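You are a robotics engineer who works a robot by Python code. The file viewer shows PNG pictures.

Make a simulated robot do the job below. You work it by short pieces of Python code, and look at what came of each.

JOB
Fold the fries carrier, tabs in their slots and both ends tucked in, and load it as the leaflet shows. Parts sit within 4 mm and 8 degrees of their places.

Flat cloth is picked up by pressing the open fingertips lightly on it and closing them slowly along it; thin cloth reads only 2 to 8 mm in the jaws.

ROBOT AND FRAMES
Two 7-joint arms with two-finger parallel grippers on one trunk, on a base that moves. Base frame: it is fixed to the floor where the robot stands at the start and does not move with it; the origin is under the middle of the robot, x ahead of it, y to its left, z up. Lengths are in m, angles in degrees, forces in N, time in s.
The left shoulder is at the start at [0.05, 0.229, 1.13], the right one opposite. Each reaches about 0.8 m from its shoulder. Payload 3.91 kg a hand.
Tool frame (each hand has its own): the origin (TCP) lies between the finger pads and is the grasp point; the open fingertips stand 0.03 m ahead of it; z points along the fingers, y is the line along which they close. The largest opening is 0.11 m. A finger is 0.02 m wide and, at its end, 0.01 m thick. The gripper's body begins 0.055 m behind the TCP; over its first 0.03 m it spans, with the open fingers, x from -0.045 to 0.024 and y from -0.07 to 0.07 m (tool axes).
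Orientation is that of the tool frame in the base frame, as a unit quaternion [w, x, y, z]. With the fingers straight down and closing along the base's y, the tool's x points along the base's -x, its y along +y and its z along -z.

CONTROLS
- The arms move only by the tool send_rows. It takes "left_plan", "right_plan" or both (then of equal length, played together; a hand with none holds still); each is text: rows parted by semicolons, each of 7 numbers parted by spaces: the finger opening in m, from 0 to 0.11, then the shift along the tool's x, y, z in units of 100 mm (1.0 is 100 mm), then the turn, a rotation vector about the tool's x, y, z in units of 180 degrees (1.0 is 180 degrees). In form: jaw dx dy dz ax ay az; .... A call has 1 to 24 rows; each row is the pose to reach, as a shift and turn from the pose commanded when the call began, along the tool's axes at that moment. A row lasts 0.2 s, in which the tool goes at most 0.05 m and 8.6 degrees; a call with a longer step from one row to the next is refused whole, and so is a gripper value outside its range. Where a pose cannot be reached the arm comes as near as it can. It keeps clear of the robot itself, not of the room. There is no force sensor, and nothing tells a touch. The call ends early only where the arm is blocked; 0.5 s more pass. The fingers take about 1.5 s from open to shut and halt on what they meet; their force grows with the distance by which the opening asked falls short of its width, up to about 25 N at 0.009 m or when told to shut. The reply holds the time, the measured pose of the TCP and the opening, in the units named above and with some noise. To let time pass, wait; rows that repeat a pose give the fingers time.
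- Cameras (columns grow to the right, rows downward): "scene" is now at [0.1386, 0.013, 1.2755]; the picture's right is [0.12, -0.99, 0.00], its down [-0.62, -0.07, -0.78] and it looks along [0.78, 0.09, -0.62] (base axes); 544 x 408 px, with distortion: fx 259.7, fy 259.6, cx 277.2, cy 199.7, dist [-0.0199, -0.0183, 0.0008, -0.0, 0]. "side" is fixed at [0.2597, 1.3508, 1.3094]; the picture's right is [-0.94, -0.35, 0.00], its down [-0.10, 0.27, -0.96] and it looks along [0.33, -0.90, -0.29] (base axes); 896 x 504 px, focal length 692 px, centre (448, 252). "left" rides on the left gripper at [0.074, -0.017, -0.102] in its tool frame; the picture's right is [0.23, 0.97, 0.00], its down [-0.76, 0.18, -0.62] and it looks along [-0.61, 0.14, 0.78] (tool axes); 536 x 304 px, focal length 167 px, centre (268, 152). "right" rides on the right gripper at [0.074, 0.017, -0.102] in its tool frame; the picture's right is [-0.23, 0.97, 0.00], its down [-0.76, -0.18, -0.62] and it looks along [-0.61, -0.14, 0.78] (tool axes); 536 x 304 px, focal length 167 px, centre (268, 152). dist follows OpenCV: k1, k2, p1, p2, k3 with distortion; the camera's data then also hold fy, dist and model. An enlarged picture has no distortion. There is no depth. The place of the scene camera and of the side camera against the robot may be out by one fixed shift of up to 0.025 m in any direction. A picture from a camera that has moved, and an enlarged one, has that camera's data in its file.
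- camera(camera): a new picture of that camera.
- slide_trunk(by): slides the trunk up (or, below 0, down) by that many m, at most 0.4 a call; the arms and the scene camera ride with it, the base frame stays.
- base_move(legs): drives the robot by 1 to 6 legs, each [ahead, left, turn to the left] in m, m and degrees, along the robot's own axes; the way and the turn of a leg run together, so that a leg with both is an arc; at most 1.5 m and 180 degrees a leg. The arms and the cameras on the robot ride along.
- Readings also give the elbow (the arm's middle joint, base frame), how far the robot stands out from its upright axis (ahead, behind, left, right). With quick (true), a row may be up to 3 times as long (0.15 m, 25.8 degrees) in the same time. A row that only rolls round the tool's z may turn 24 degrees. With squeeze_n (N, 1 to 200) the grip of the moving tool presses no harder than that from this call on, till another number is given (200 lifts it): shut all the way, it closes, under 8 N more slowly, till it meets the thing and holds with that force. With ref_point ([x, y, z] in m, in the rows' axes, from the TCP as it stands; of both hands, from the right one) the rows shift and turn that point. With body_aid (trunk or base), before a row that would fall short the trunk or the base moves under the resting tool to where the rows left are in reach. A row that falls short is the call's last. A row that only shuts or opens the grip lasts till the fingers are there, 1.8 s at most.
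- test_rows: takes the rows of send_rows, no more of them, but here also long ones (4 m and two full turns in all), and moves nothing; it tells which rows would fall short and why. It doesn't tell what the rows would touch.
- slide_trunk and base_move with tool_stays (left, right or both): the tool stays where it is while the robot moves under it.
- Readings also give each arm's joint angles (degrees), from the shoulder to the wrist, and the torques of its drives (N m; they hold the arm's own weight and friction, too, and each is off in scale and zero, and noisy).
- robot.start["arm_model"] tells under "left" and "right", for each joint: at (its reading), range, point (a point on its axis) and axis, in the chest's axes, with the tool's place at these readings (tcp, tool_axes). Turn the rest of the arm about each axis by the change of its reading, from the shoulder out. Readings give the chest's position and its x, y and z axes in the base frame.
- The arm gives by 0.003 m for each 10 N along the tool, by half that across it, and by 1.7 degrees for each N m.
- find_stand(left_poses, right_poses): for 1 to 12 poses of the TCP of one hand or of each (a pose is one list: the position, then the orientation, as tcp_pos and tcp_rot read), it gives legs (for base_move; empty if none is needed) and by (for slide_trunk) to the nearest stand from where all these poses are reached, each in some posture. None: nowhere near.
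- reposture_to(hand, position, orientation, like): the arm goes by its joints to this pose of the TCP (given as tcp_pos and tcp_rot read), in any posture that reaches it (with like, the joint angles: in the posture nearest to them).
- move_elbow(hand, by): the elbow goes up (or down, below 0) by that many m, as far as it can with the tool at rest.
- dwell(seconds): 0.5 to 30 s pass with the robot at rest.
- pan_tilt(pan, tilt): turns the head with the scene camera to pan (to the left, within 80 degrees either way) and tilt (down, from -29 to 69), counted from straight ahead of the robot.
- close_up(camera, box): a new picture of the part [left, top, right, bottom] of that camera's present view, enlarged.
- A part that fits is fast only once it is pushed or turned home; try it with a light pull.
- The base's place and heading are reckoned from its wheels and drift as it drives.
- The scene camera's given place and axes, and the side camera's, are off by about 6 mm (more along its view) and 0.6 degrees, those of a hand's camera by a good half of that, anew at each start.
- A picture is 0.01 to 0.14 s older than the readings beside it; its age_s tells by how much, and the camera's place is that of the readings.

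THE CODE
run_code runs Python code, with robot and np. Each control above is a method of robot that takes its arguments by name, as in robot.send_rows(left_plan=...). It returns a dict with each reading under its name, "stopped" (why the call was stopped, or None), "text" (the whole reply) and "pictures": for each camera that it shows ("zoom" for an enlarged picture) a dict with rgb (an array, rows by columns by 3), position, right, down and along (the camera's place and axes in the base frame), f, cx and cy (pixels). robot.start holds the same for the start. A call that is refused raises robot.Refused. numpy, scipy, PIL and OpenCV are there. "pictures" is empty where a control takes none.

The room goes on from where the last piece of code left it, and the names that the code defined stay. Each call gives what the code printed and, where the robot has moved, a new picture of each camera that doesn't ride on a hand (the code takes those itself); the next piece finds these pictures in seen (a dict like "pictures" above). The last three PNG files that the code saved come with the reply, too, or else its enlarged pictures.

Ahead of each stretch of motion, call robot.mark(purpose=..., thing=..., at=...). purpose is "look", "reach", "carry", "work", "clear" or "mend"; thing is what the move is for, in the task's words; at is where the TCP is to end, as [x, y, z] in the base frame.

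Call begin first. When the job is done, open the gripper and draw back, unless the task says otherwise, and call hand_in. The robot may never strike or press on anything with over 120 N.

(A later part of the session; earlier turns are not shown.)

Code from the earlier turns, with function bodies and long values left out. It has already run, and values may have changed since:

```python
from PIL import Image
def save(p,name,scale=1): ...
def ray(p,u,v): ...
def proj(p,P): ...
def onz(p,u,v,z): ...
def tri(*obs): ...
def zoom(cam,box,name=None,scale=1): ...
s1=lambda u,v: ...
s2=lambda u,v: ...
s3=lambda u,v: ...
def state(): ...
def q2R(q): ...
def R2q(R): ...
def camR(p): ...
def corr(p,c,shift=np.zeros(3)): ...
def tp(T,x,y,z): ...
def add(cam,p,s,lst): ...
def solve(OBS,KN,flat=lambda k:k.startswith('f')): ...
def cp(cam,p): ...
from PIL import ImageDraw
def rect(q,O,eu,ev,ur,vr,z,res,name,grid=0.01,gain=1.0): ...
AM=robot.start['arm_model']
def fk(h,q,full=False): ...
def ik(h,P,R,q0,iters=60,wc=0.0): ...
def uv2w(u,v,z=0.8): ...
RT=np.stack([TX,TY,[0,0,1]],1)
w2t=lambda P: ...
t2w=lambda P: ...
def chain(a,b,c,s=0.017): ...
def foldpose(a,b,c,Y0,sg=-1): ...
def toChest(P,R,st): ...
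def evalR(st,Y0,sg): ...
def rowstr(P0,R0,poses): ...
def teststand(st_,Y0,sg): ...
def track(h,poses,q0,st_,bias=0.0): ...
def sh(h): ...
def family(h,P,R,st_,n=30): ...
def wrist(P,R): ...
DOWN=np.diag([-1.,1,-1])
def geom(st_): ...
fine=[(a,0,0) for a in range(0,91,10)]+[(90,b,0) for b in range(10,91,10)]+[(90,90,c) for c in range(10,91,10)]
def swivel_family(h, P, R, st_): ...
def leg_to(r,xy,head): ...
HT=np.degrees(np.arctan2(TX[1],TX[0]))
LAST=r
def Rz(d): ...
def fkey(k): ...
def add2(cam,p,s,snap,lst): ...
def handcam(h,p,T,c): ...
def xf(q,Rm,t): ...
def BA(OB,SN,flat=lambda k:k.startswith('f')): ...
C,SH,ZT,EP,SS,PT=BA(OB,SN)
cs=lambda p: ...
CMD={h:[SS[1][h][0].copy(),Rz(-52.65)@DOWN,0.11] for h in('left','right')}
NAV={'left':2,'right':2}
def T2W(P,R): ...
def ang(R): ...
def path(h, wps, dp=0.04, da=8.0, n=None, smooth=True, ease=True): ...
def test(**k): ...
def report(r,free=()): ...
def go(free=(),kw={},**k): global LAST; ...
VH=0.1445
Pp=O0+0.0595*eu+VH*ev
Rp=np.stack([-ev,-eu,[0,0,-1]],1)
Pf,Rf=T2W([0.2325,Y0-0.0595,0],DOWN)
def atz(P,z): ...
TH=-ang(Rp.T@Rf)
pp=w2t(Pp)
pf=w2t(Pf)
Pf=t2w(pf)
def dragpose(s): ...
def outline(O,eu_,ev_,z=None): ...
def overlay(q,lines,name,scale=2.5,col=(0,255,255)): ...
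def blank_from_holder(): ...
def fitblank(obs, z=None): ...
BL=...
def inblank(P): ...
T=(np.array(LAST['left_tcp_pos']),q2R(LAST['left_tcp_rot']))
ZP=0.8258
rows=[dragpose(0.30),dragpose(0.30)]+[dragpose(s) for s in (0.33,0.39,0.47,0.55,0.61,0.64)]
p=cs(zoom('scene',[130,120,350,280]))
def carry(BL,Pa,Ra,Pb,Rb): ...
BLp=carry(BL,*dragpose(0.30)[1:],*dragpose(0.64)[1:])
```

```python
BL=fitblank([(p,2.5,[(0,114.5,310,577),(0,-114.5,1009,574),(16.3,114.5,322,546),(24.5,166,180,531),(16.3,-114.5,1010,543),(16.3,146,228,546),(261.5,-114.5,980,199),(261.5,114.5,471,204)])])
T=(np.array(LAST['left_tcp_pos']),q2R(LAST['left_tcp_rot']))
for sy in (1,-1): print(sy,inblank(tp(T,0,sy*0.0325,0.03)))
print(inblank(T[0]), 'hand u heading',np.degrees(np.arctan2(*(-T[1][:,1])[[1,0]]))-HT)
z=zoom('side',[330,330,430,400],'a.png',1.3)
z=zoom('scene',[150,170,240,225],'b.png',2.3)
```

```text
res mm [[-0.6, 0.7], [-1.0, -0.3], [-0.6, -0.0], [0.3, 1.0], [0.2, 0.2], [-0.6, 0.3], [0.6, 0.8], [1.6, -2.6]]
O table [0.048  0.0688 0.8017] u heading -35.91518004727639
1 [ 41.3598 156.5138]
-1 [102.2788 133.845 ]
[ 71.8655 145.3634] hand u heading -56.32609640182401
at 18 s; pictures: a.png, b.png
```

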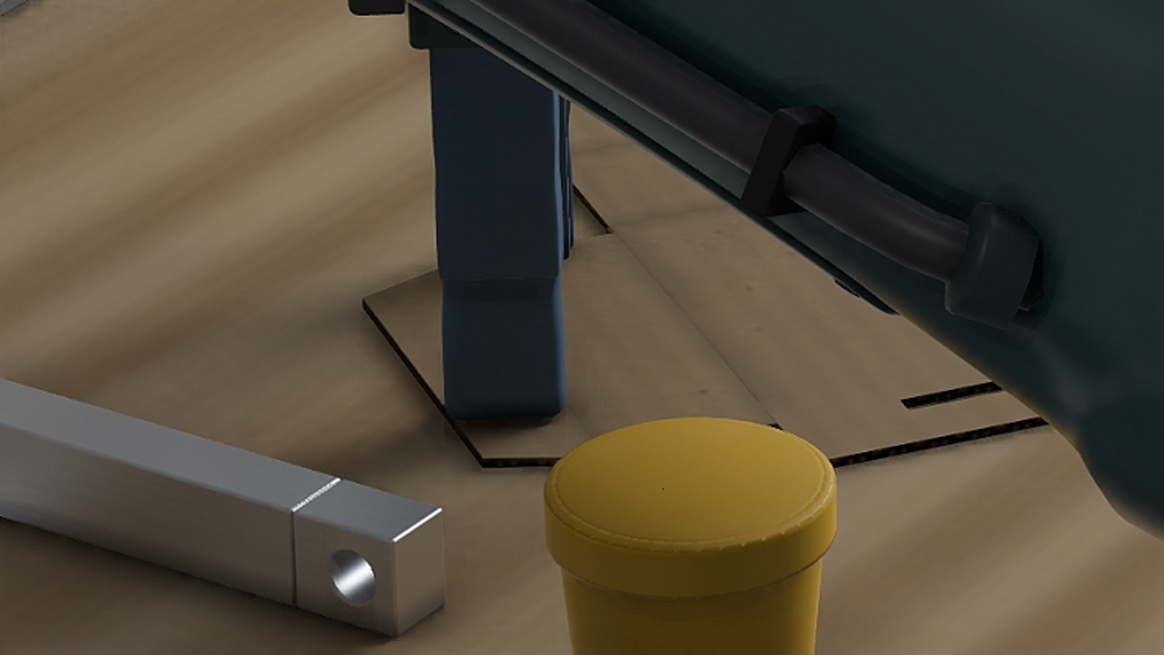

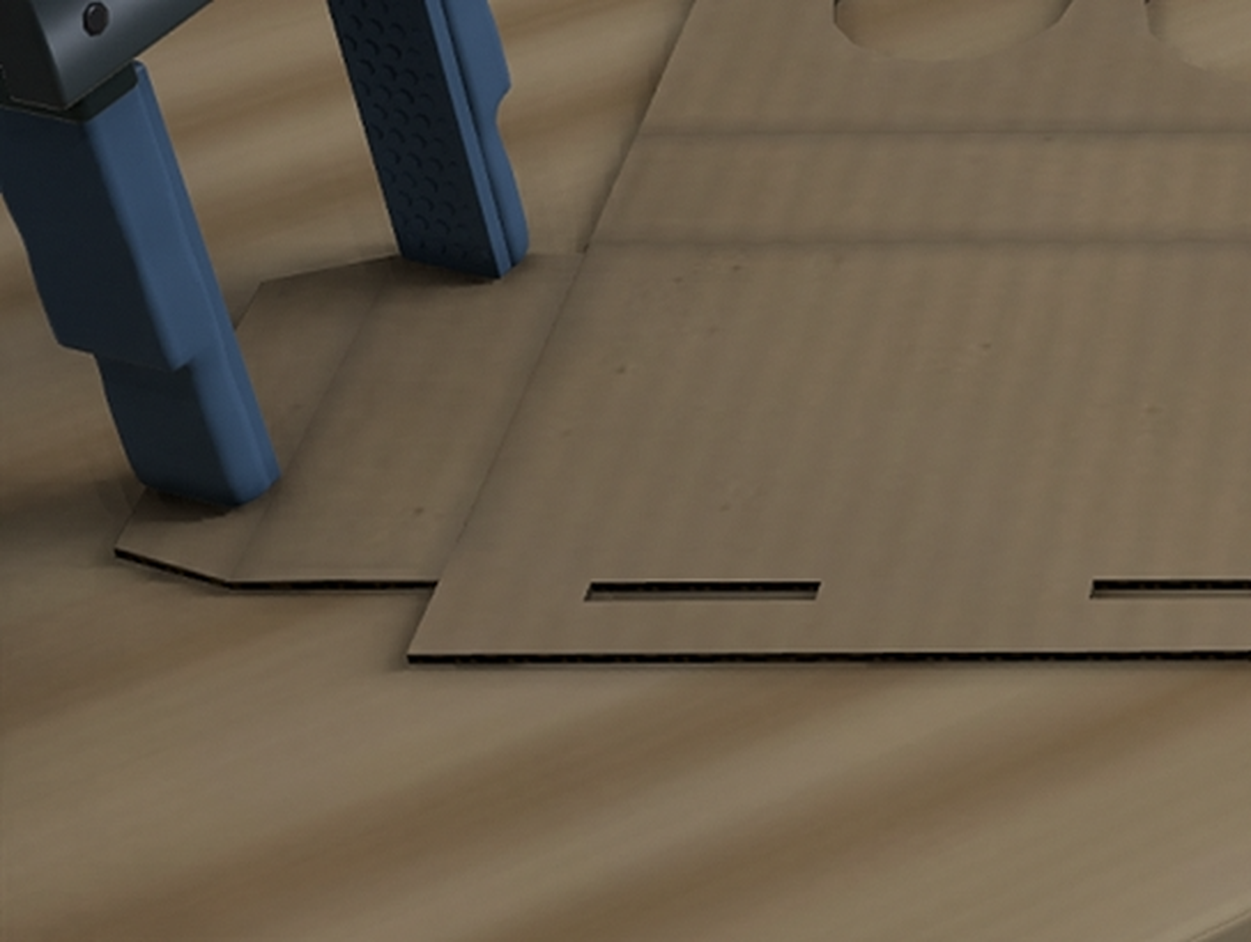

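```python
def Rhold(uhead): return Rz(HT+uhead+90)@DOWN
robot.mark(purpose='mend',thing='fries carrier',at=[float(x) for x in atz(Pf,0.827)])
P1=BL[0]+0.057*BL[1]+0.143*BL[2]; p1=w2t(P1); R1=Rhold(-30)
P0,R0,_=CMD['left']
rows=[(0.055,atz(P0,0.834),R0),(0.055,atz(P0,0.838),R0),(0.055,atz((P0+P1)/2,0.838),Rhold(-43)),(0.055,atz(P1,0.837),R1),(0.055,atz(P1,0.832),R1),(0.055,atz(P1,0.827),R1),(0.055,atz(P1,0.827),R1)]
for s in (0.04,0.12,0.22,0.33,0.44,0.55,0.66,0.77,0.87,0.95,1.0):
    k=max(0,(s-0.4)/0.6)
    rows.append((0.055,t2w([p1[0]+(0.222-p1[0])*k,p1[1]+(0.142-p1[1])*k,0.827]),Rhold(-30-58*s)))
print(test(left=rows))
r=go(left=rows,free=('right',))
p=cs(zoom('scene',[130,120,350,280])); overlay(p,[outline(*blank_from_holder())],'a.png')
z=zoom('left',[170,60,370,180],'b.png',2)
```

```text
every row is in reach
Traceback (most recent call last):
  File "code28", line 11, in <module>
    r=go(left=rows,free=('right',))
  File "code22", line 41, in go
    r=robot.send_rows(**{h+'_plan':rowstr(CMD[h][0],CMD[h][1],v[i:i+per]) for h,v in k.items()},**kw); LAST=r
Refused: row 3 steps farther than a row can; nothing moved
at 18 s; pictures: scene, side
```

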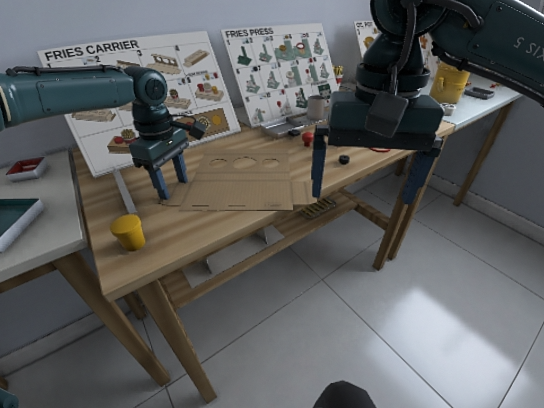

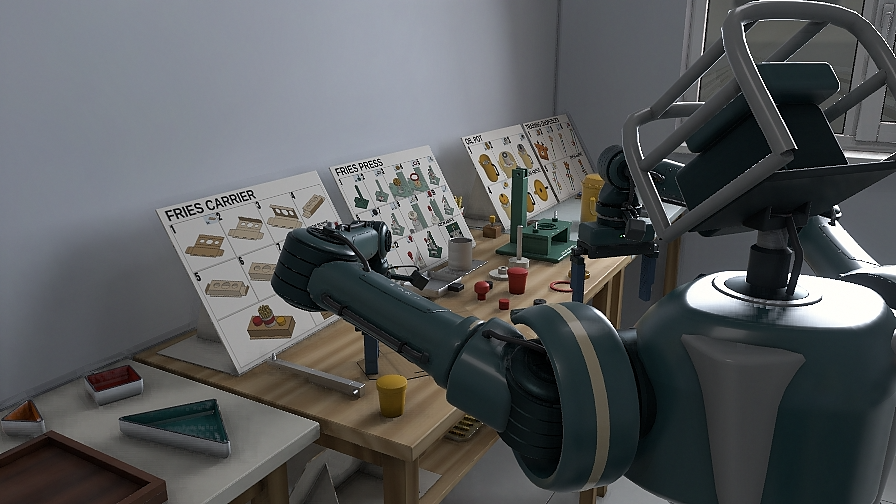

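```python
rows=[(0.055,atz(P0,0.835),R0)]+[(0.055,atz(P0+(P1-P0)*s,z_),Rhold(-56.3+26.3*s)) for s,z_ in ((0.15,0.838),(0.45,0.839),(0.75,0.839),(1,0.837))]+rows[4:]
r=go(left=rows,free=('right',))
p=cs(zoom('scene',[130,120,350,280])); overlay(p,[outline(*blank_from_holder())],'a.png')
z=zoom('left',[170,60,370,180],'b.png',2)
```

```text
left at [0.2213 0.1411 0.8325] err mm [-0.7 -0.9  5.5] deg [-0.02  0.23  0.56] open 0.0555 q [106.8, 38.9, -116.3, 64.2, 108.9, -82.2, 66.7] tq [12.62, 0.02, 3.6, -1.15, -0.17, 0.3, -0.21]
right at [-0.1614 -0.021   0.9562] err mm [-0.6 -0.   0.1] deg [0.   0.   0.03] open 0.1101 q [103.5, 23.9, -78.3, 98.4, -74.8, 104.9, -102.3] tq [13.35, 0.84, 5.74, -0.62, -0.05, -0.06, -0.08]
t 22.4 chest [0.1645, 0.6617, 0.9915] stopped None ["left joints allow a turn about the tool's z of: [240.0, -110.0]"]
at 22 s; pictures: scene, side, a.png, b.png
```

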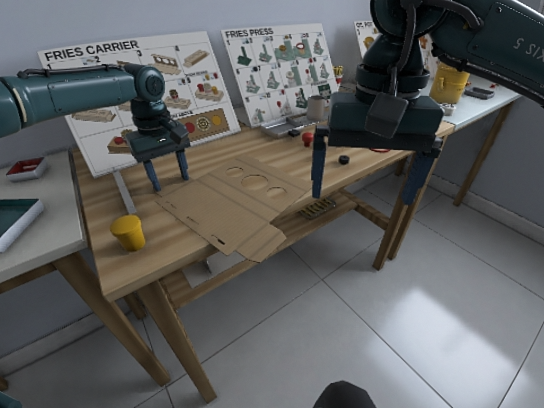

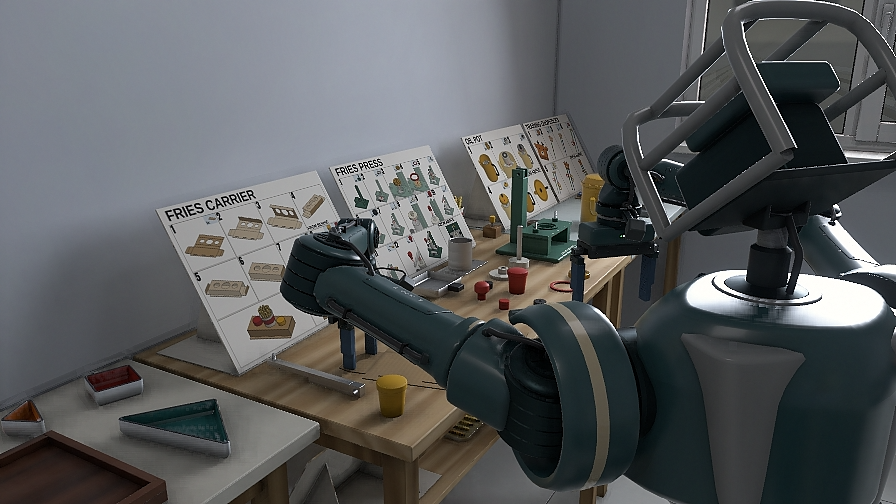

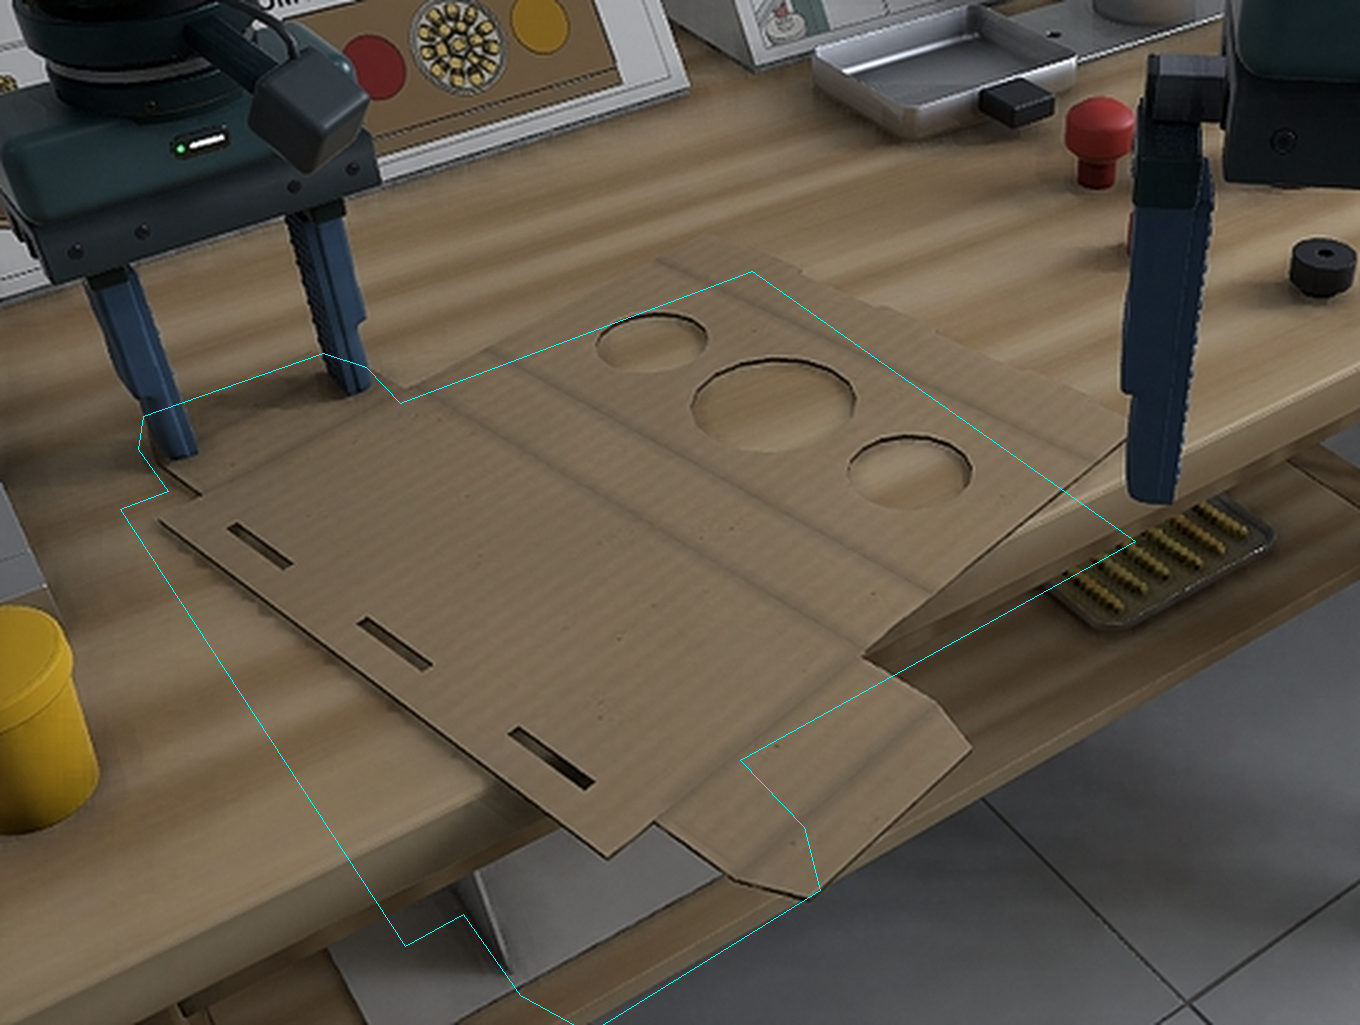

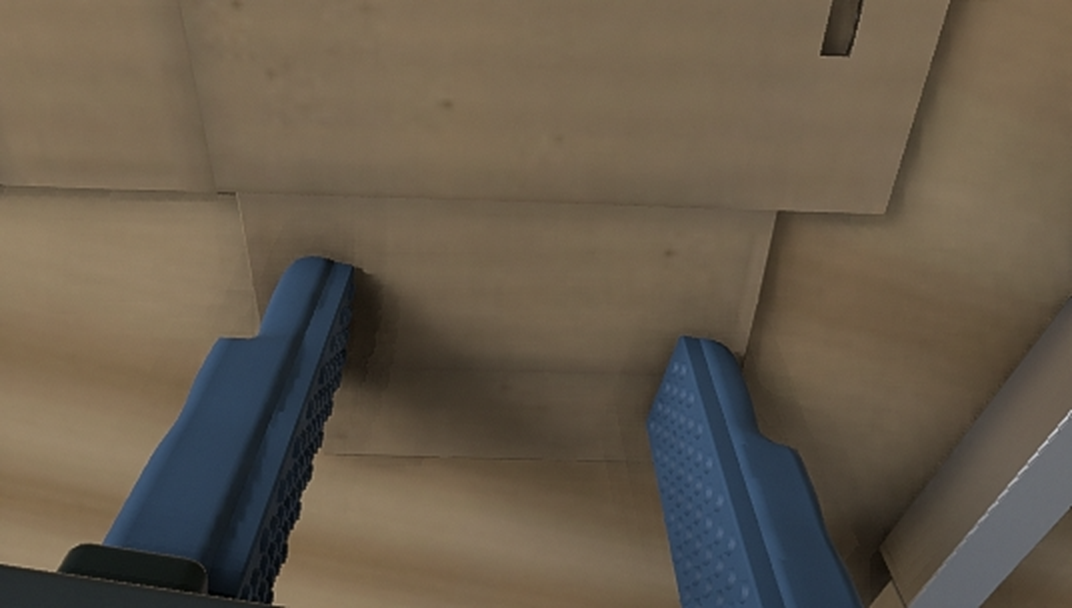

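```python
BL=fitblank([(p,2.5,[(0,114.5,160,519),(0,-114.5,608,856),(16.3,114.5,202,494),(24.5,-166,807,898),(16.3,-114.5,654,821),(93.8,-166,971,747),(102.7,-114.5,863,656),(16.3,-146,735,877)])])
T=(np.array(LAST['left_tcp_pos']),q2R(LAST['left_tcp_rot']))
for sy in (1,-1): print(sy,inblank(tp(T,0,sy*0.0325,0.03)))
print(inblank(T[0]), 'hand u heading',np.degrees(np.arctan2(*(-T[1][:,1])[[1,0]]))-HT)
print('front wall end',w2t(BL[0]+0.248*BL[1]-0.1145*BL[2]),'slot end',w2t(BL[0]+0.014*BL[1]-0.1145*BL[2]))
```

```text
res mm [[1.7, -0.1], [-0.4, -0.2], [0.1, 0.2], [-1.1, -0.6], [0.1, -0.1], [-1.1, 0.2], [1.3, 0.0], [-0.6, 0.4]]
O table [0.0672 0.1638 0.8017] u heading -76.21917947307395
1 [ 26.8438 150.4484]
-1 [ 90.6003 137.7948]
[ 58.7383 144.2405] hand u heading -87.44470457661541
front wall end [ 0.0151 -0.1043  0.8017] slot end [-0.0406  0.1229  0.8017]
at 22 s; pictures: none, as the robot has not moved
```

```python
robot.mark(purpose='work',thing='fries carrier',at=[float(x) for x in t2w([0.229,0.142,0.827])])
rows=[(0.055,t2w([0.222+0.007*s,0.142,0.8265]),Rhold(-88-18*s)) for s in (0.15,0.45,0.8,1.0)]
r=go(left=rows,free=('right',))
p=cs(zoom('scene',[120,130,350,300])); overlay(p,[],'a.png')
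z=zoom('left',[170,60,370,180],'b.png',2)
```

```text
left at [0.2274 0.1421 0.8327] err mm [-1.6  0.1  6.2] deg [0.   0.   0.73] open 0.0552 q [105.1, 38.7, -113.8, 61.8, 107.2, -83.4, 47.5] tq [11.69, -1.19, 3.3, -0.91, -0.14, 0.47, -0.24]
right at [-0.1614 -0.021   0.9564] err mm [-0.5 -0.   0.3] deg [-0.14 -0.08  0.03] open 0.1101 q [103.5, 23.9, -78.3, 98.4, -74.8, 104.9, -102.3] tq [13.43, 0.21, 5.65, -0.74, -0.06, -0.08, -0.11]
t 23.6 chest [0.1644, 0.6619, 0.9915] stopped None ["left joints allow a turn about the tool's z of: [220.0, -130.0]"]
at 24 s; pictures: scene, side, a.png, b.png
```

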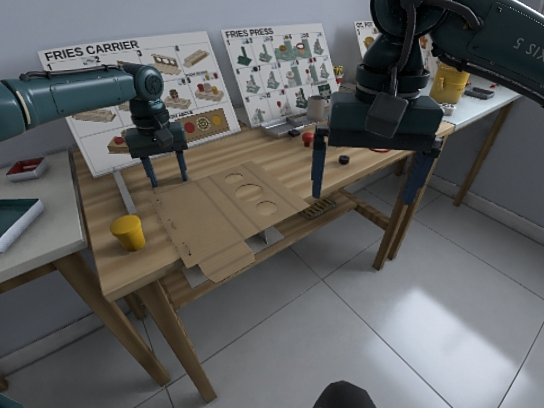

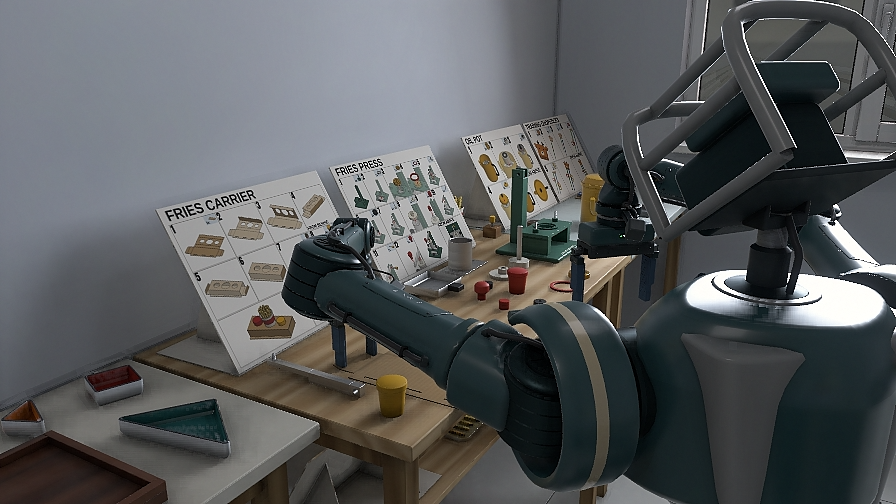

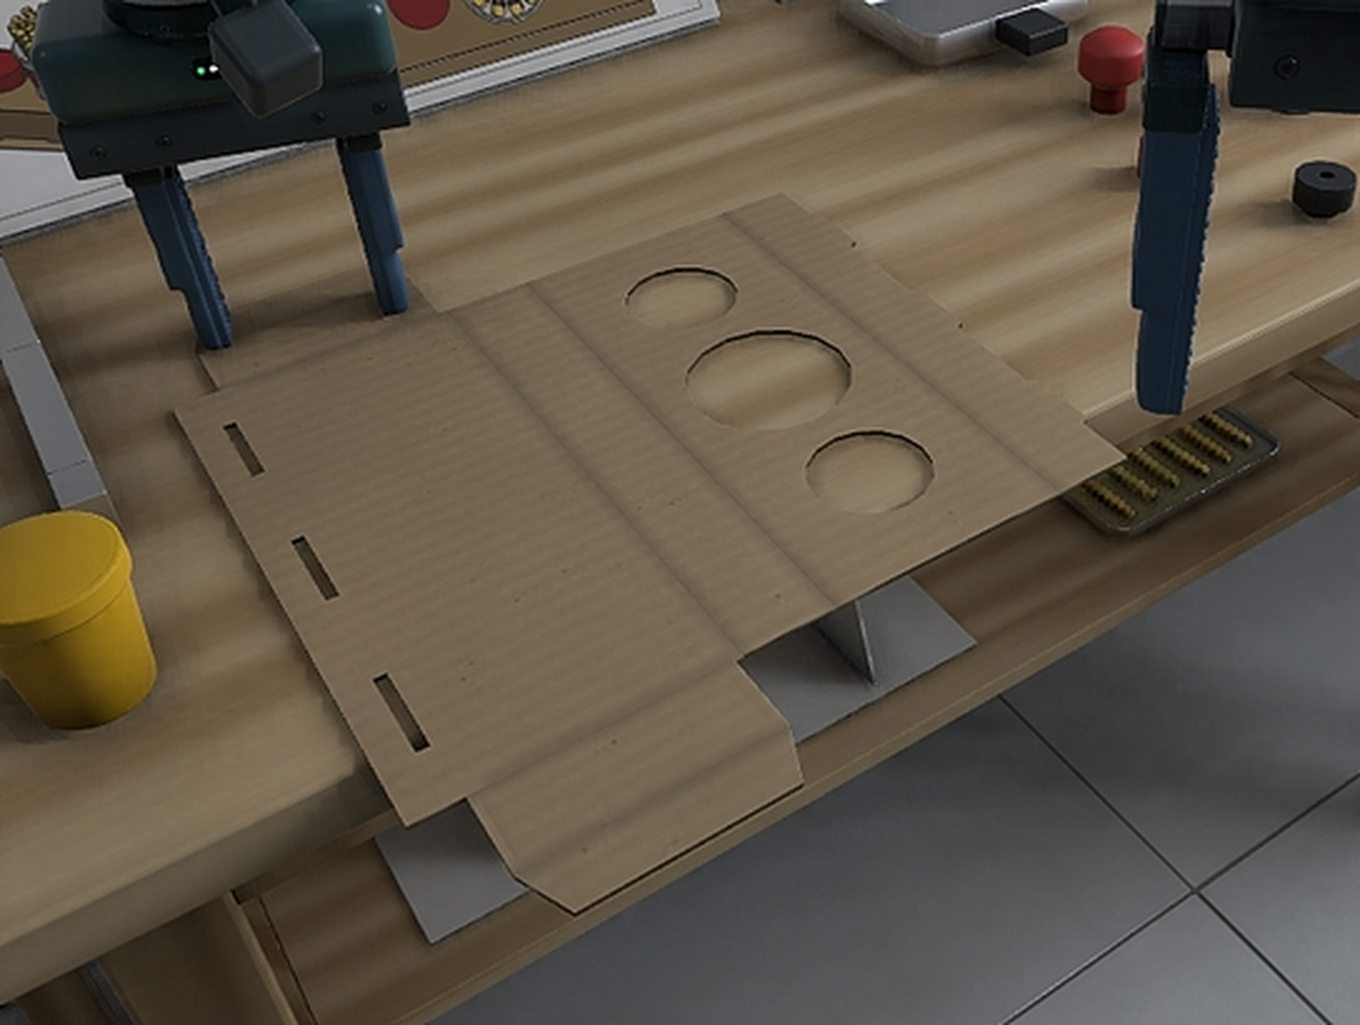

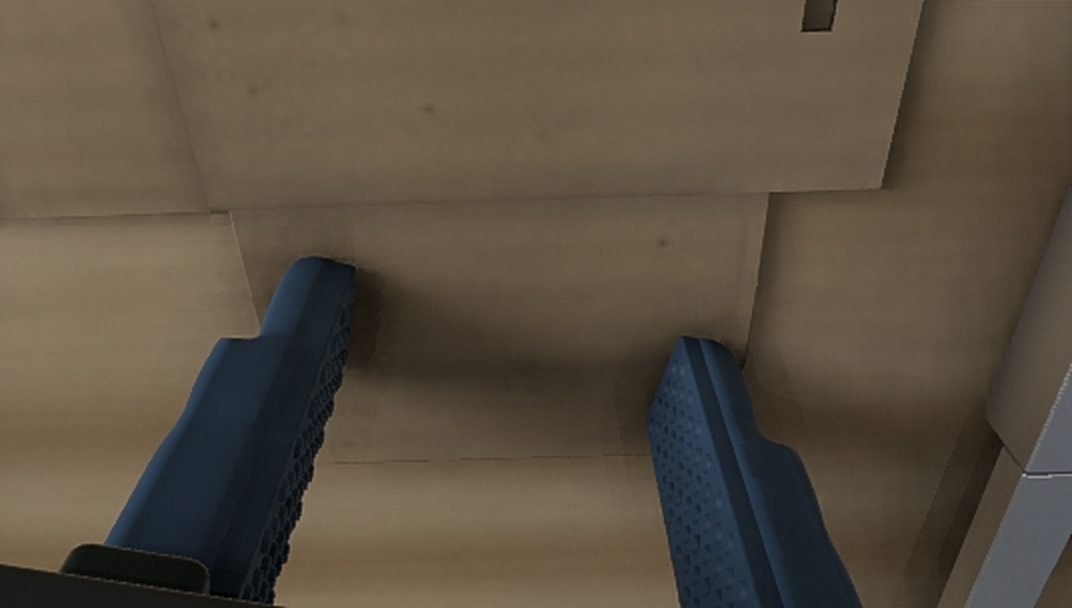

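```python
BL=fitblank([(p,2.5,[(0,114.5,172,410),(0,-114.5,407,824),(16.3,114.5,216,391),(24.5,-166,575,911),(16.3,-114.5,467,796),(93.8,-166,803,781),(102.7,-114.5,737,660),(261.5,-114.5,1127,456),(261.5,114.5,781,193),(102.7,114.5,438,312)])])
T=(np.array(LAST['left_tcp_pos']),q2R(LAST['left_tcp_rot']))
for sy in (1,-1): print(sy,inblank(tp(T,0,sy*0.0325,0.03)))
print(inblank(T[0]), 'hand u heading',np.degrees(np.arctan2(*(-T[1][:,1])[[1,0]]))-HT)
print('front wall end',w2t(BL[0]+0.248*BL[1]-0.1145*BL[2]),'slot end',w2t(BL[0]+0.014*BL[1]-0.1145*BL[2]))
rect(p,BL[0],BL[1],BL[2],(-0.02,0.28),(-0.18,0.18),ZT,0.00025,'a.png',0.02,1.4)
zz=cs(zoom('scene',[190,225,290,290])); rect(zz,BL[0],BL[1],BL[2],(-0.01,0.16),(-0.18,-0.04),ZT,0.00015,'b.png',0.01,1.4)
```

```text
res mm [[2.4, -0.3], [-1.2, 0.3], [0.3, -0.0], [-1.2, 0.2], [-0.3, 0.6], [-1.1, 0.2], [0.5, -0.4], [-0.7, 0.2], [1.4, -0.4], [-0.2, -0.3]]
O table [0.085  0.2001 0.8017] u heading -89.91020276083165
1 [ 26.8559 150.9273]
-1 [ 89.5332 133.7064]
[ 58.1946 142.3168] hand u heading -105.27339613132546
front wall end [-0.0291 -0.0481  0.8017] slot end [-0.0295  0.1859  0.8017]
at 24 s; pictures: a.png, b.png
```

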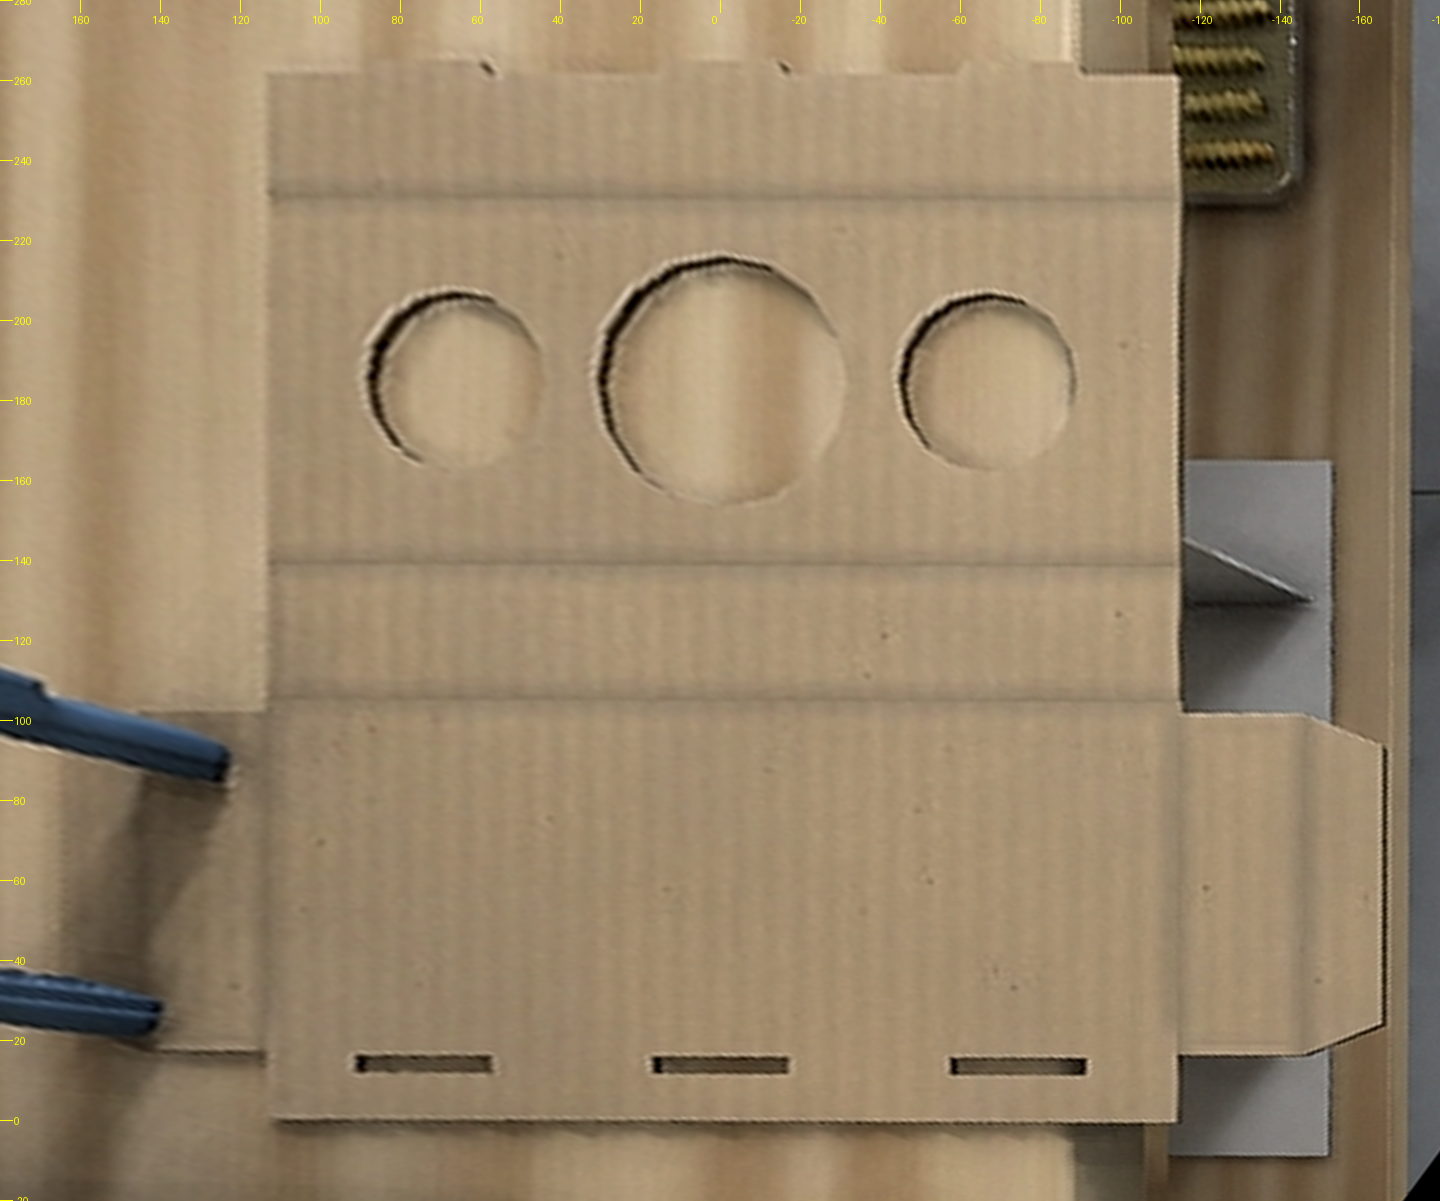

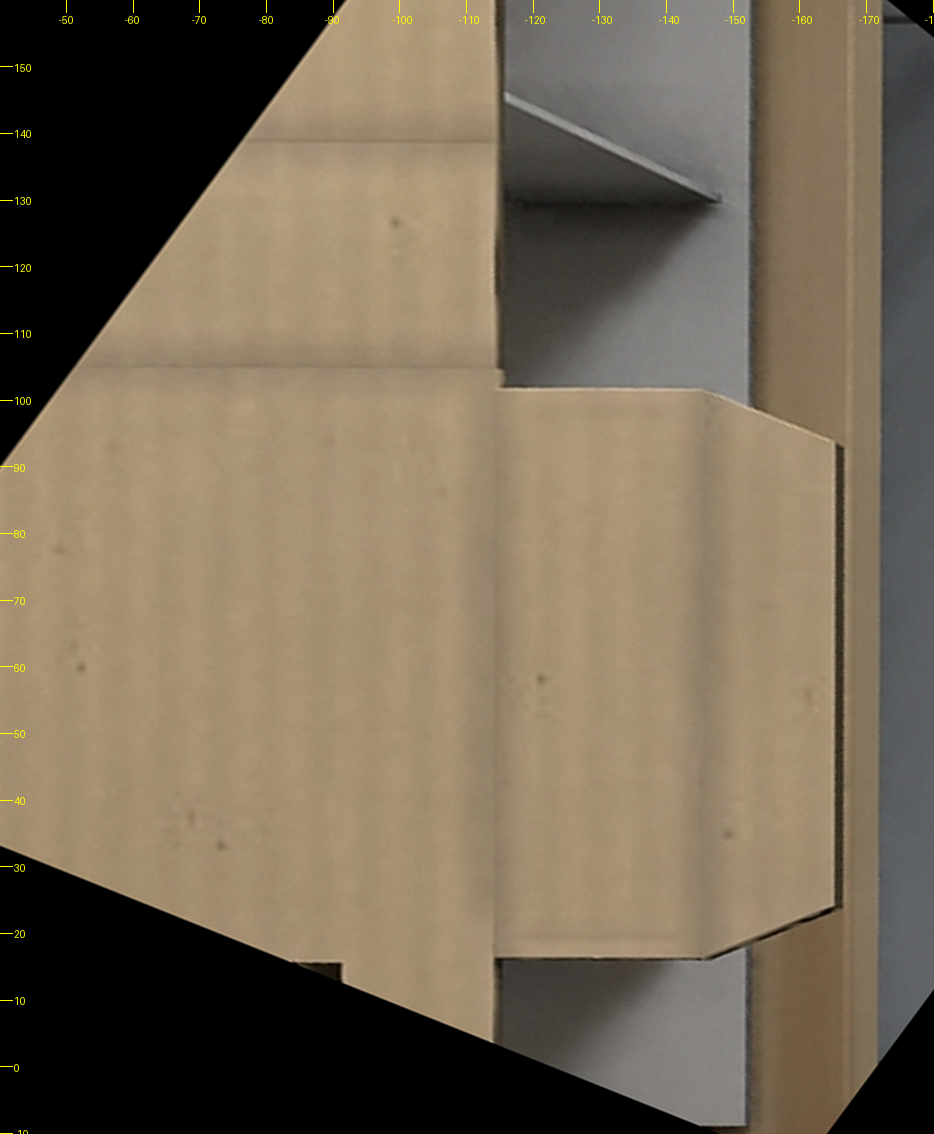

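```python
ZM=0.8009
def curstand(r=None):
    r=r or LAST; x,y,h=r['robot x, y, heading']; t=w2t([x,y,0]); return (-t[0],t[1],h-HT,r['chest position'][2])
STN=curstand(); print(STN)
def pinch(a,b,c,back=0.0,du=0.0,dw=0.0,s=0.017):
    (u,w),ph=chain(a,b,c,s); O,e_u,e_v=BL; k=np.array([0,0,1.])
    d=np.cos(ph)*e_u+np.sin(ph)*k; x=-d
    P=atz(O,ZM)+(u+du)*e_u+(w+dw)*k+(-0.1145+0.019-0.03-back)*e_v
    return P,np.stack([x,np.cross(e_v,x),e_v],1)
W2T=lambda P,R:(w2t(P),RT.T@R)
poses=[W2T(*pinch(0,0,0,b)) for b in (0.07,0.035)]+[W2T(*pinch(*abc)) for abc in fine]
bb=[]
for q in swivel_family('right',*poses[0],STN):
    Q=track('right',poses,q,STN)
    if Q is None: continue
    rg=np.array(AM['right']['range']); m=min((Q-rg[:,0]).min(),(rg[:,1]-Q).min())
    bb.append((min(m,np.abs(Q[:,5]).min()*0.6),round(m),round(np.abs(Q[:,5]).min()),Q[0].round(),Q[2].round(),Q[-1].round(),fk('right',Q[0],True)[2][3].round(2),fk('right',Q[-1],True)[2][3].round(2)))
bb.sort(key=lambda r:-r[0])
for r_ in bb[:14]: print('    ',*r_[1:])
def c2t(P,st_):
    D,Yr,psi,h=st_; return Rz(psi)@P+np.array([-D,Yr,h])
qa=np.array(LAST['right_joint angles']); qb=bb[0][3]
for s in np.linspace(0,1,11):
    P,R,pts,_=fk('right',qa+(qb-qa)*s,True); print(round(s,1),'tip',c2t(P+R[:,2]*0.03,STN),'cam',c2t(P+R@[0.09,0.017,-0.11],STN),'wrist',c2t(pts[5],STN))
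```

```text
(np.float64(0.4205677002259284), np.float64(0.3044853067249326), np.float64(-43.26374229974197), 0.9915)
     17 25 [ -2.   0. -11. 119.  54. -42.  44.] [  7.  -6. -14. 107.  49. -39.  44.] [  57.    6. -100.  114.  -34.  -67.  -92.] [ 0.06 -0.23 -0.31] [ 0.31 -0.24 -0.17]
     19 24 [ -2.   2. -12. 119.  54. -40.  46.] [  8.  -4. -16. 107.  49. -37.  46.] [  59.    6. -102.  114.  -34.  -68.  -90.] [ 0.06 -0.24 -0.31] [ 0.31 -0.24 -0.16]
     14 26 [ -3.  -3.  -9. 119.  54. -44.  41.] [  7.  -9. -12. 107.  49. -41.  41.] [ 55.   7. -98. 114. -35. -66. -94.] [ 0.06 -0.21 -0.31] [ 0.3  -0.25 -0.18]
     21 24 [ -1.   5. -14. 119.  53. -37.  49.] [  9.  -2. -18. 107.  48. -36.  48.] [  62.    5. -104.  114.  -33.  -70.  -88.] [ 0.06 -0.25 -0.31] [ 0.32 -0.24 -0.15]
     21 23 [ -0.   8. -16. 119.  52. -35.  52.] [  9.   0. -19. 107.  48. -34.  51.] [  64.    5. -106.  114.  -32.  -71.  -86.] [ 0.07 -0.27 -0.31] [ 0.33 -0.24 -0.14]
     21 23 [  0.  10. -17. 119.  52. -33.  54.] [ 10.   2. -21. 107.  47. -32.  54.] [  66.    4. -107.  114.  -32.  -72.  -84.] [ 0.07 -0.28 -0.31] [ 0.33 -0.23 -0.13]
     21 22 [  1.  12. -19. 119.  50. -31.  57.] [ 11.   4. -22. 107.  46. -31.  57.] [  68.    4. -108.  114.  -31.  -73.  -82.] [ 0.08 -0.29 -0.3 ] [ 0.33 -0.23 -0.12]
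     21 22 [  2.  14. -21. 119.  49. -29.  60.] [ 12.   6. -24. 107.  45. -29.  60.] [  70.    3. -110.  114.  -30.  -74.  -80.] [ 0.08 -0.3  -0.3 ] [ 0.34 -0.23 -0.11]
     21 22 [  3.  16. -22. 119.  48. -28.  63.] [ 12.   7. -26. 107.  44. -28.  62.] [  71.    2. -111.  114.  -30.  -75.  -78.] [ 0.08 -0.31 -0.3 ] [ 0.34 -0.22 -0.11]
     21 21 [  4.  18. -24. 119.  46. -26.  66.] [ 13.   9. -27. 107.  42. -27.  65.] [  73.    1. -113.  114.  -29.  -76.  -76.] [ 0.09 -0.32 -0.3 ] [ 0.34 -0.22 -0.1 ]
     21 21 [  5.  20. -25. 119.  44. -25.  70.] [ 14.  11. -29. 107.  41. -25.  69.] [  75.    1. -114.  114.  -28.  -77.  -74.] [ 0.09 -0.33 -0.29] [ 0.35 -0.21 -0.09]
     21 21 [  5.  21. -26. 119.  42. -24.  73.] [ 15.  12. -30. 107.  39. -24.  71.] [  77.   -0. -116.  114.  -27.  -78.  -73.] [ 0.09 -0.33 -0.29] [ 0.35 -0.21 -0.08]
     21 21 [  6.  23. -28. 119.  40. -23.  76.] [ 16.  14. -32. 107.  38. -23.  75.] [  79.   -1. -117.  114.  -26.  -79.  -71.] [ 0.1  -0.34 -0.29] [ 0.35 -0.21 -0.07]
     21 20 [  7.  25. -29. 119.  38. -21.  80.] [ 17.  15. -33. 107.  36. -22.  78.] [  81.   -2. -118.  114.  -25.  -80.  -69.] [ 0.1  -0.35 -0.28] [ 0.35 -0.2  -0.06]
0.0 tip [-0.1607 -0.021   0.9251] cam [-0.2145  0.0531  1.0652] wrist [-0.1604 -0.0208  1.1451]
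0.1 tip [-0.1519  0.0907  0.9168] cam [-0.1965  0.0965  1.078 ] wrist [-0.1545 -0.0127  1.111 ]
0.2 tip [-0.155   0.1766  0.9599] cam [-0.176   0.1074  1.1108] wrist [-0.1533 -0.0079  1.0797]
0.3 tip [-0.1544  0.2123  1.0337] cam [-0.1469  0.0794  1.1351] wrist [-0.1561 -0.0071  1.0501]
0.4 tip [-0.1399  0.1914  1.1058] cam [-0.112   0.0275  1.1248] wrist [-0.1623 -0.0102  1.0207]
0.5 tip [-0.111   0.1266  1.1452] cam [-0.0825 -0.0212  1.0721] wrist [-0.1721 -0.0168  0.99  ]
0.6 tip [-0.076   0.0438  1.1342] cam [-0.0708 -0.0437  0.9917] wrist [-0.1859 -0.0256  0.9567]
0.7 tip [-0.0471 -0.0289  1.074 ] cam [-0.0832 -0.0342  0.9107] wrist [-0.2045 -0.0351  0.9203]
0.8 tip [-0.0352 -0.0708  0.9816] cam [-0.1174 -0.0042  0.852 ] wrist [-0.2289 -0.0432  0.881 ]
0.9 tip [-0.0459 -0.0747  0.8819] cam [-0.1655  0.0264  0.8233] wrist [-0.2602 -0.048   0.8401]
1.0 tip [-0.0789 -0.0461  0.7975] cam [-0.2195  0.0426  0.8164] wrist [-0.2989 -0.048   0.7995]
at 24 s; pictures: none, as the robot has not moved
```

```python
P0,R0,_=CMD['left']; P1=BL[0]+0.060*BL[1]+0.1455*BL[2]
robot.mark(purpose='work',thing='fries carrier',at=[float(x) for x in atz(P1,0.828)])
rows=[(0.055,atz(P0,0.835),R0)]+[(0.055,atz(P0+(P1-P0)*s,z_),Rhold(-106+17*s)) for s,z_ in ((0.25,0.838),(0.65,0.838),(1,0.836),(1,0.832),(1,0.828))]
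rr=[(j,CMD['right'][0],CMD['right'][1]) for j in (0.09,0.07,0.05,0.03,0.03,0.03)]
r=go(left=rows,right=rr,free=('right',))
Pq,Rq=pinch(0,0,0,0.08); Pq=Pq+[0,0,0.10]
qs=track('right',[W2T(*pinch(0,0,0,0.07,dw=z_)) for z_ in (0,0.05,0.10)],[2,14,-21,119,49,-29,60],STN); print(qs.round())
qa=np.array(LAST['right_joint angles']); qb=qs[-1]
for s in np.linspace(0,1,6):
    P,R,pts,_=fk('right',qa+(qb-qa)*s,True); print(round(s,1),'tip',c2t(P+R[:,2]*0.03,STN))
```

```text
left at [0.2286 0.1413 0.8316] err mm [-2.   1.   3.6] deg [0.   0.   0.29] open 0.0549 q [105.7, 38.1, -115.4, 61.0, 108.5, -82.8, 63.5] tq [14.3, -0.29, 3.7, -0.5, 0.04, 0.04, -0.02]
right at [-0.1613 -0.0213  0.9563] err mm [-0.4 -0.3  0.1] deg [-0.14 -0.08  0.03] open 0.0301 q [103.5, 24.0, -78.3, 98.5, -74.8, 104.8, -102.3] tq [12.95, 0.42, 5.65, -0.43, -0.07, -0.08, -0.07]
t 25.3 chest [0.1647, 0.6617, 0.9916] stopped None ["left joints allow a turn about the tool's z of: [230.0, -110.0]", "right joints allow a turn about the tool's z of: [310.0, -70.0]"]
[[  2.  14. -21. 119.  49. -29.  60.]
 [  6.  10. -17. 125.  43. -40.  67.]
 [ 11.   7. -16. 129.  39. -50.  74.]]
0.0 tip [-0.1609 -0.0211  0.9251]
0.2 tip [-0.1516  0.1714  0.9595]
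0.4 tip [-0.1489  0.2078  1.1043]
0.6 tip [-0.1043  0.0871  1.1697]
0.8 tip [-0.0603 -0.0366  1.0721]
1.0 tip [-0.0801 -0.048   0.9009]
at 25 s; pictures: scene, side
```

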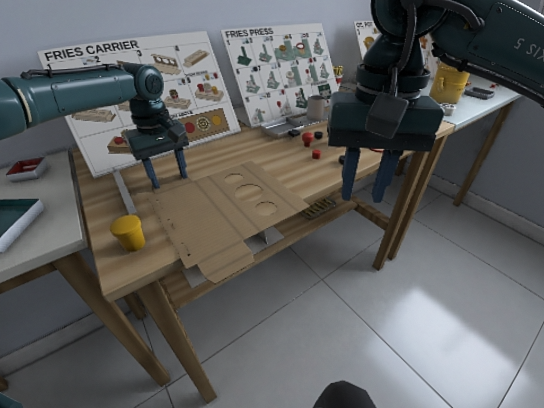

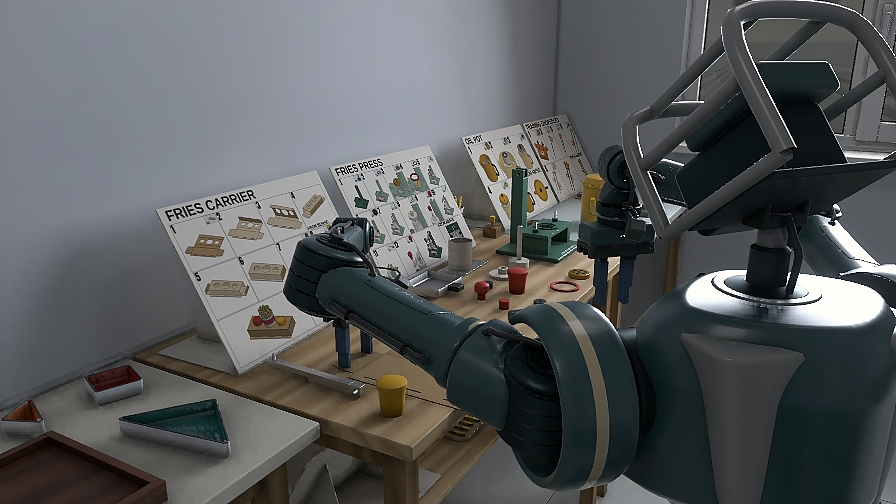

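```python
Pq,Rq=pinch(0,0,0,0.07,dw=0.08)
robot.mark(purpose='reach',thing='fries carrier',at=[float(x) for x in pinch(0,0,0)[0]])
try:
    r=robot.reposture_to(hand='right',position=[float(x) for x in Pq],orientation=R2q(Rq),like=[12,17,-26,127,35,-38,80])
    LAST=r; CMD['right']=[Pq.copy(),Rq.copy(),0.03]; NAV['right']=6; report(r); print(r['text'][-400:])
except robot.Refused as e: print('refused',e)
```

```text
left at [0.2287 0.1413 0.8316] err mm [-1.9  1.   3.6] deg [0.   0.   0.18] open 0.055 q [105.4, 38.1, -115.6, 61.1, 108.5, -82.2, 63.5] tq [13.75, -0.46, 3.56, -0.67, 0.04, 0.03, -0.03]
right at [-0.111  -0.0482  0.8807] err mm [-0.9 -0.2 -0.2] deg [ 0.31 -0.26  0.22] open 0.0301 q [81.8, 50.5, -106.1, 127.1, 143.1, 38.7, 23.7] tq [11.18, 0.89, 5.77, 2.35, -0.69, 0.28, -0.12]
t 30.7 chest [0.1633, 0.6616, 0.9964] stopped None []
7, 23.7]
right_joint torques: [11.18, 0.89, 5.77, 2.35, -0.69, 0.28, -0.12]
right_elbow: [-0.042, 0.1773, 0.9606]
trunk travel left (down, up): [-0.21, 0.293]
robot x, y, heading: [0.1648, 0.6614, -52.7]
stands out: [0.642, 0.295, 0.474, 0.521]
chest position: [0.1633, 0.6616, 0.9964]
chest axes: [[0.6066, -0.795, 0.0009], [0.795, 0.6066, 0.0005], [-0.001, 0.0004, 1.0]]
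head pan, tilt: [6.8, 38.6]
at 31 s; pictures: scene, side
```

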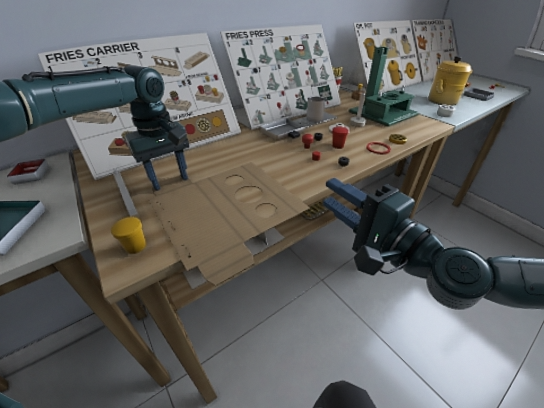

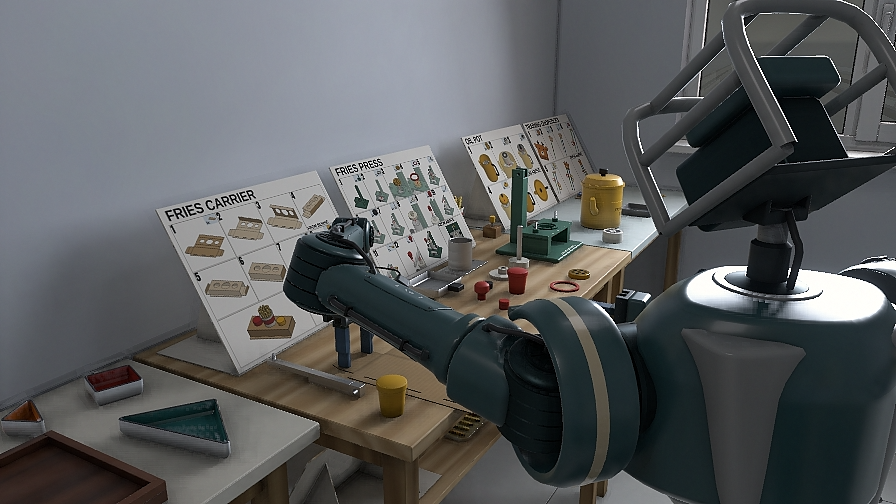

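```python
STN=curstand()
def foldtest():
    return test(right=[(0.03,*pinch(0,0,0,0.04)),(0.03,*pinch(0,0,0))]+[(0.0,*pinch(*abc)) for abc in [(a,0,0) for a in (22,45,68,90)]+[(90,b,0) for b in range(15,91,15)]+[(90,90,c) for c in range(15,91,15)]])
print(foldtest())
qa=np.array(LAST['right_joint angles'])
for qb in ([2,14,-21,119,49,-29,60],[10,27,-34,119,30,-20,92]):
  qb=track('right',[W2T(*pinch(0,0,0,0.07,dw=0.03))],qb,STN)[0]; print(qb.round())
  for s in np.linspace(0,1,9):
    P,R,pts,_=fk('right',qa+(qb-qa)*s,True); print(round(s,2),'tip',c2t(P+R[:,2]*0.03,STN))
```

```text
every row is in reach
[  3.  12. -19. 122.  46. -35.  64.]
0.0 tip [-0.0806 -0.0486  0.8801]
0.12 tip [-0.0706  0.0265  0.9089]
0.25 tip [-0.0736  0.082   0.9366]
0.38 tip [-0.08    0.1143  0.9586]
0.5 tip [-0.0821  0.1231  0.9707]
0.62 tip [-0.0772  0.109   0.9689]
0.75 tip [-0.068   0.073   0.9482]
0.88 tip [-0.0642  0.018   0.9035]
1.0 tip [-0.0801 -0.048   0.8309]
[ 11.  28. -32. 122.  30. -24.  93.]
0.0 tip [-0.0806 -0.0486  0.8801]
0.12 tip [-0.075   0.0095  0.9061]
0.25 tip [-0.0788  0.0536  0.926 ]
0.38 tip [-0.0846  0.0816  0.9373]
0.5 tip [-0.0868  0.0925  0.9386]
0.62 tip [-0.0831  0.0855  0.9295]
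0.75 tip [-0.0756  0.0594  0.9092]
0.88 tip [-0.0711  0.0141  0.8766]
1.0 tip [-0.0801 -0.048   0.8309]
at 31 s; pictures: scene, side
```

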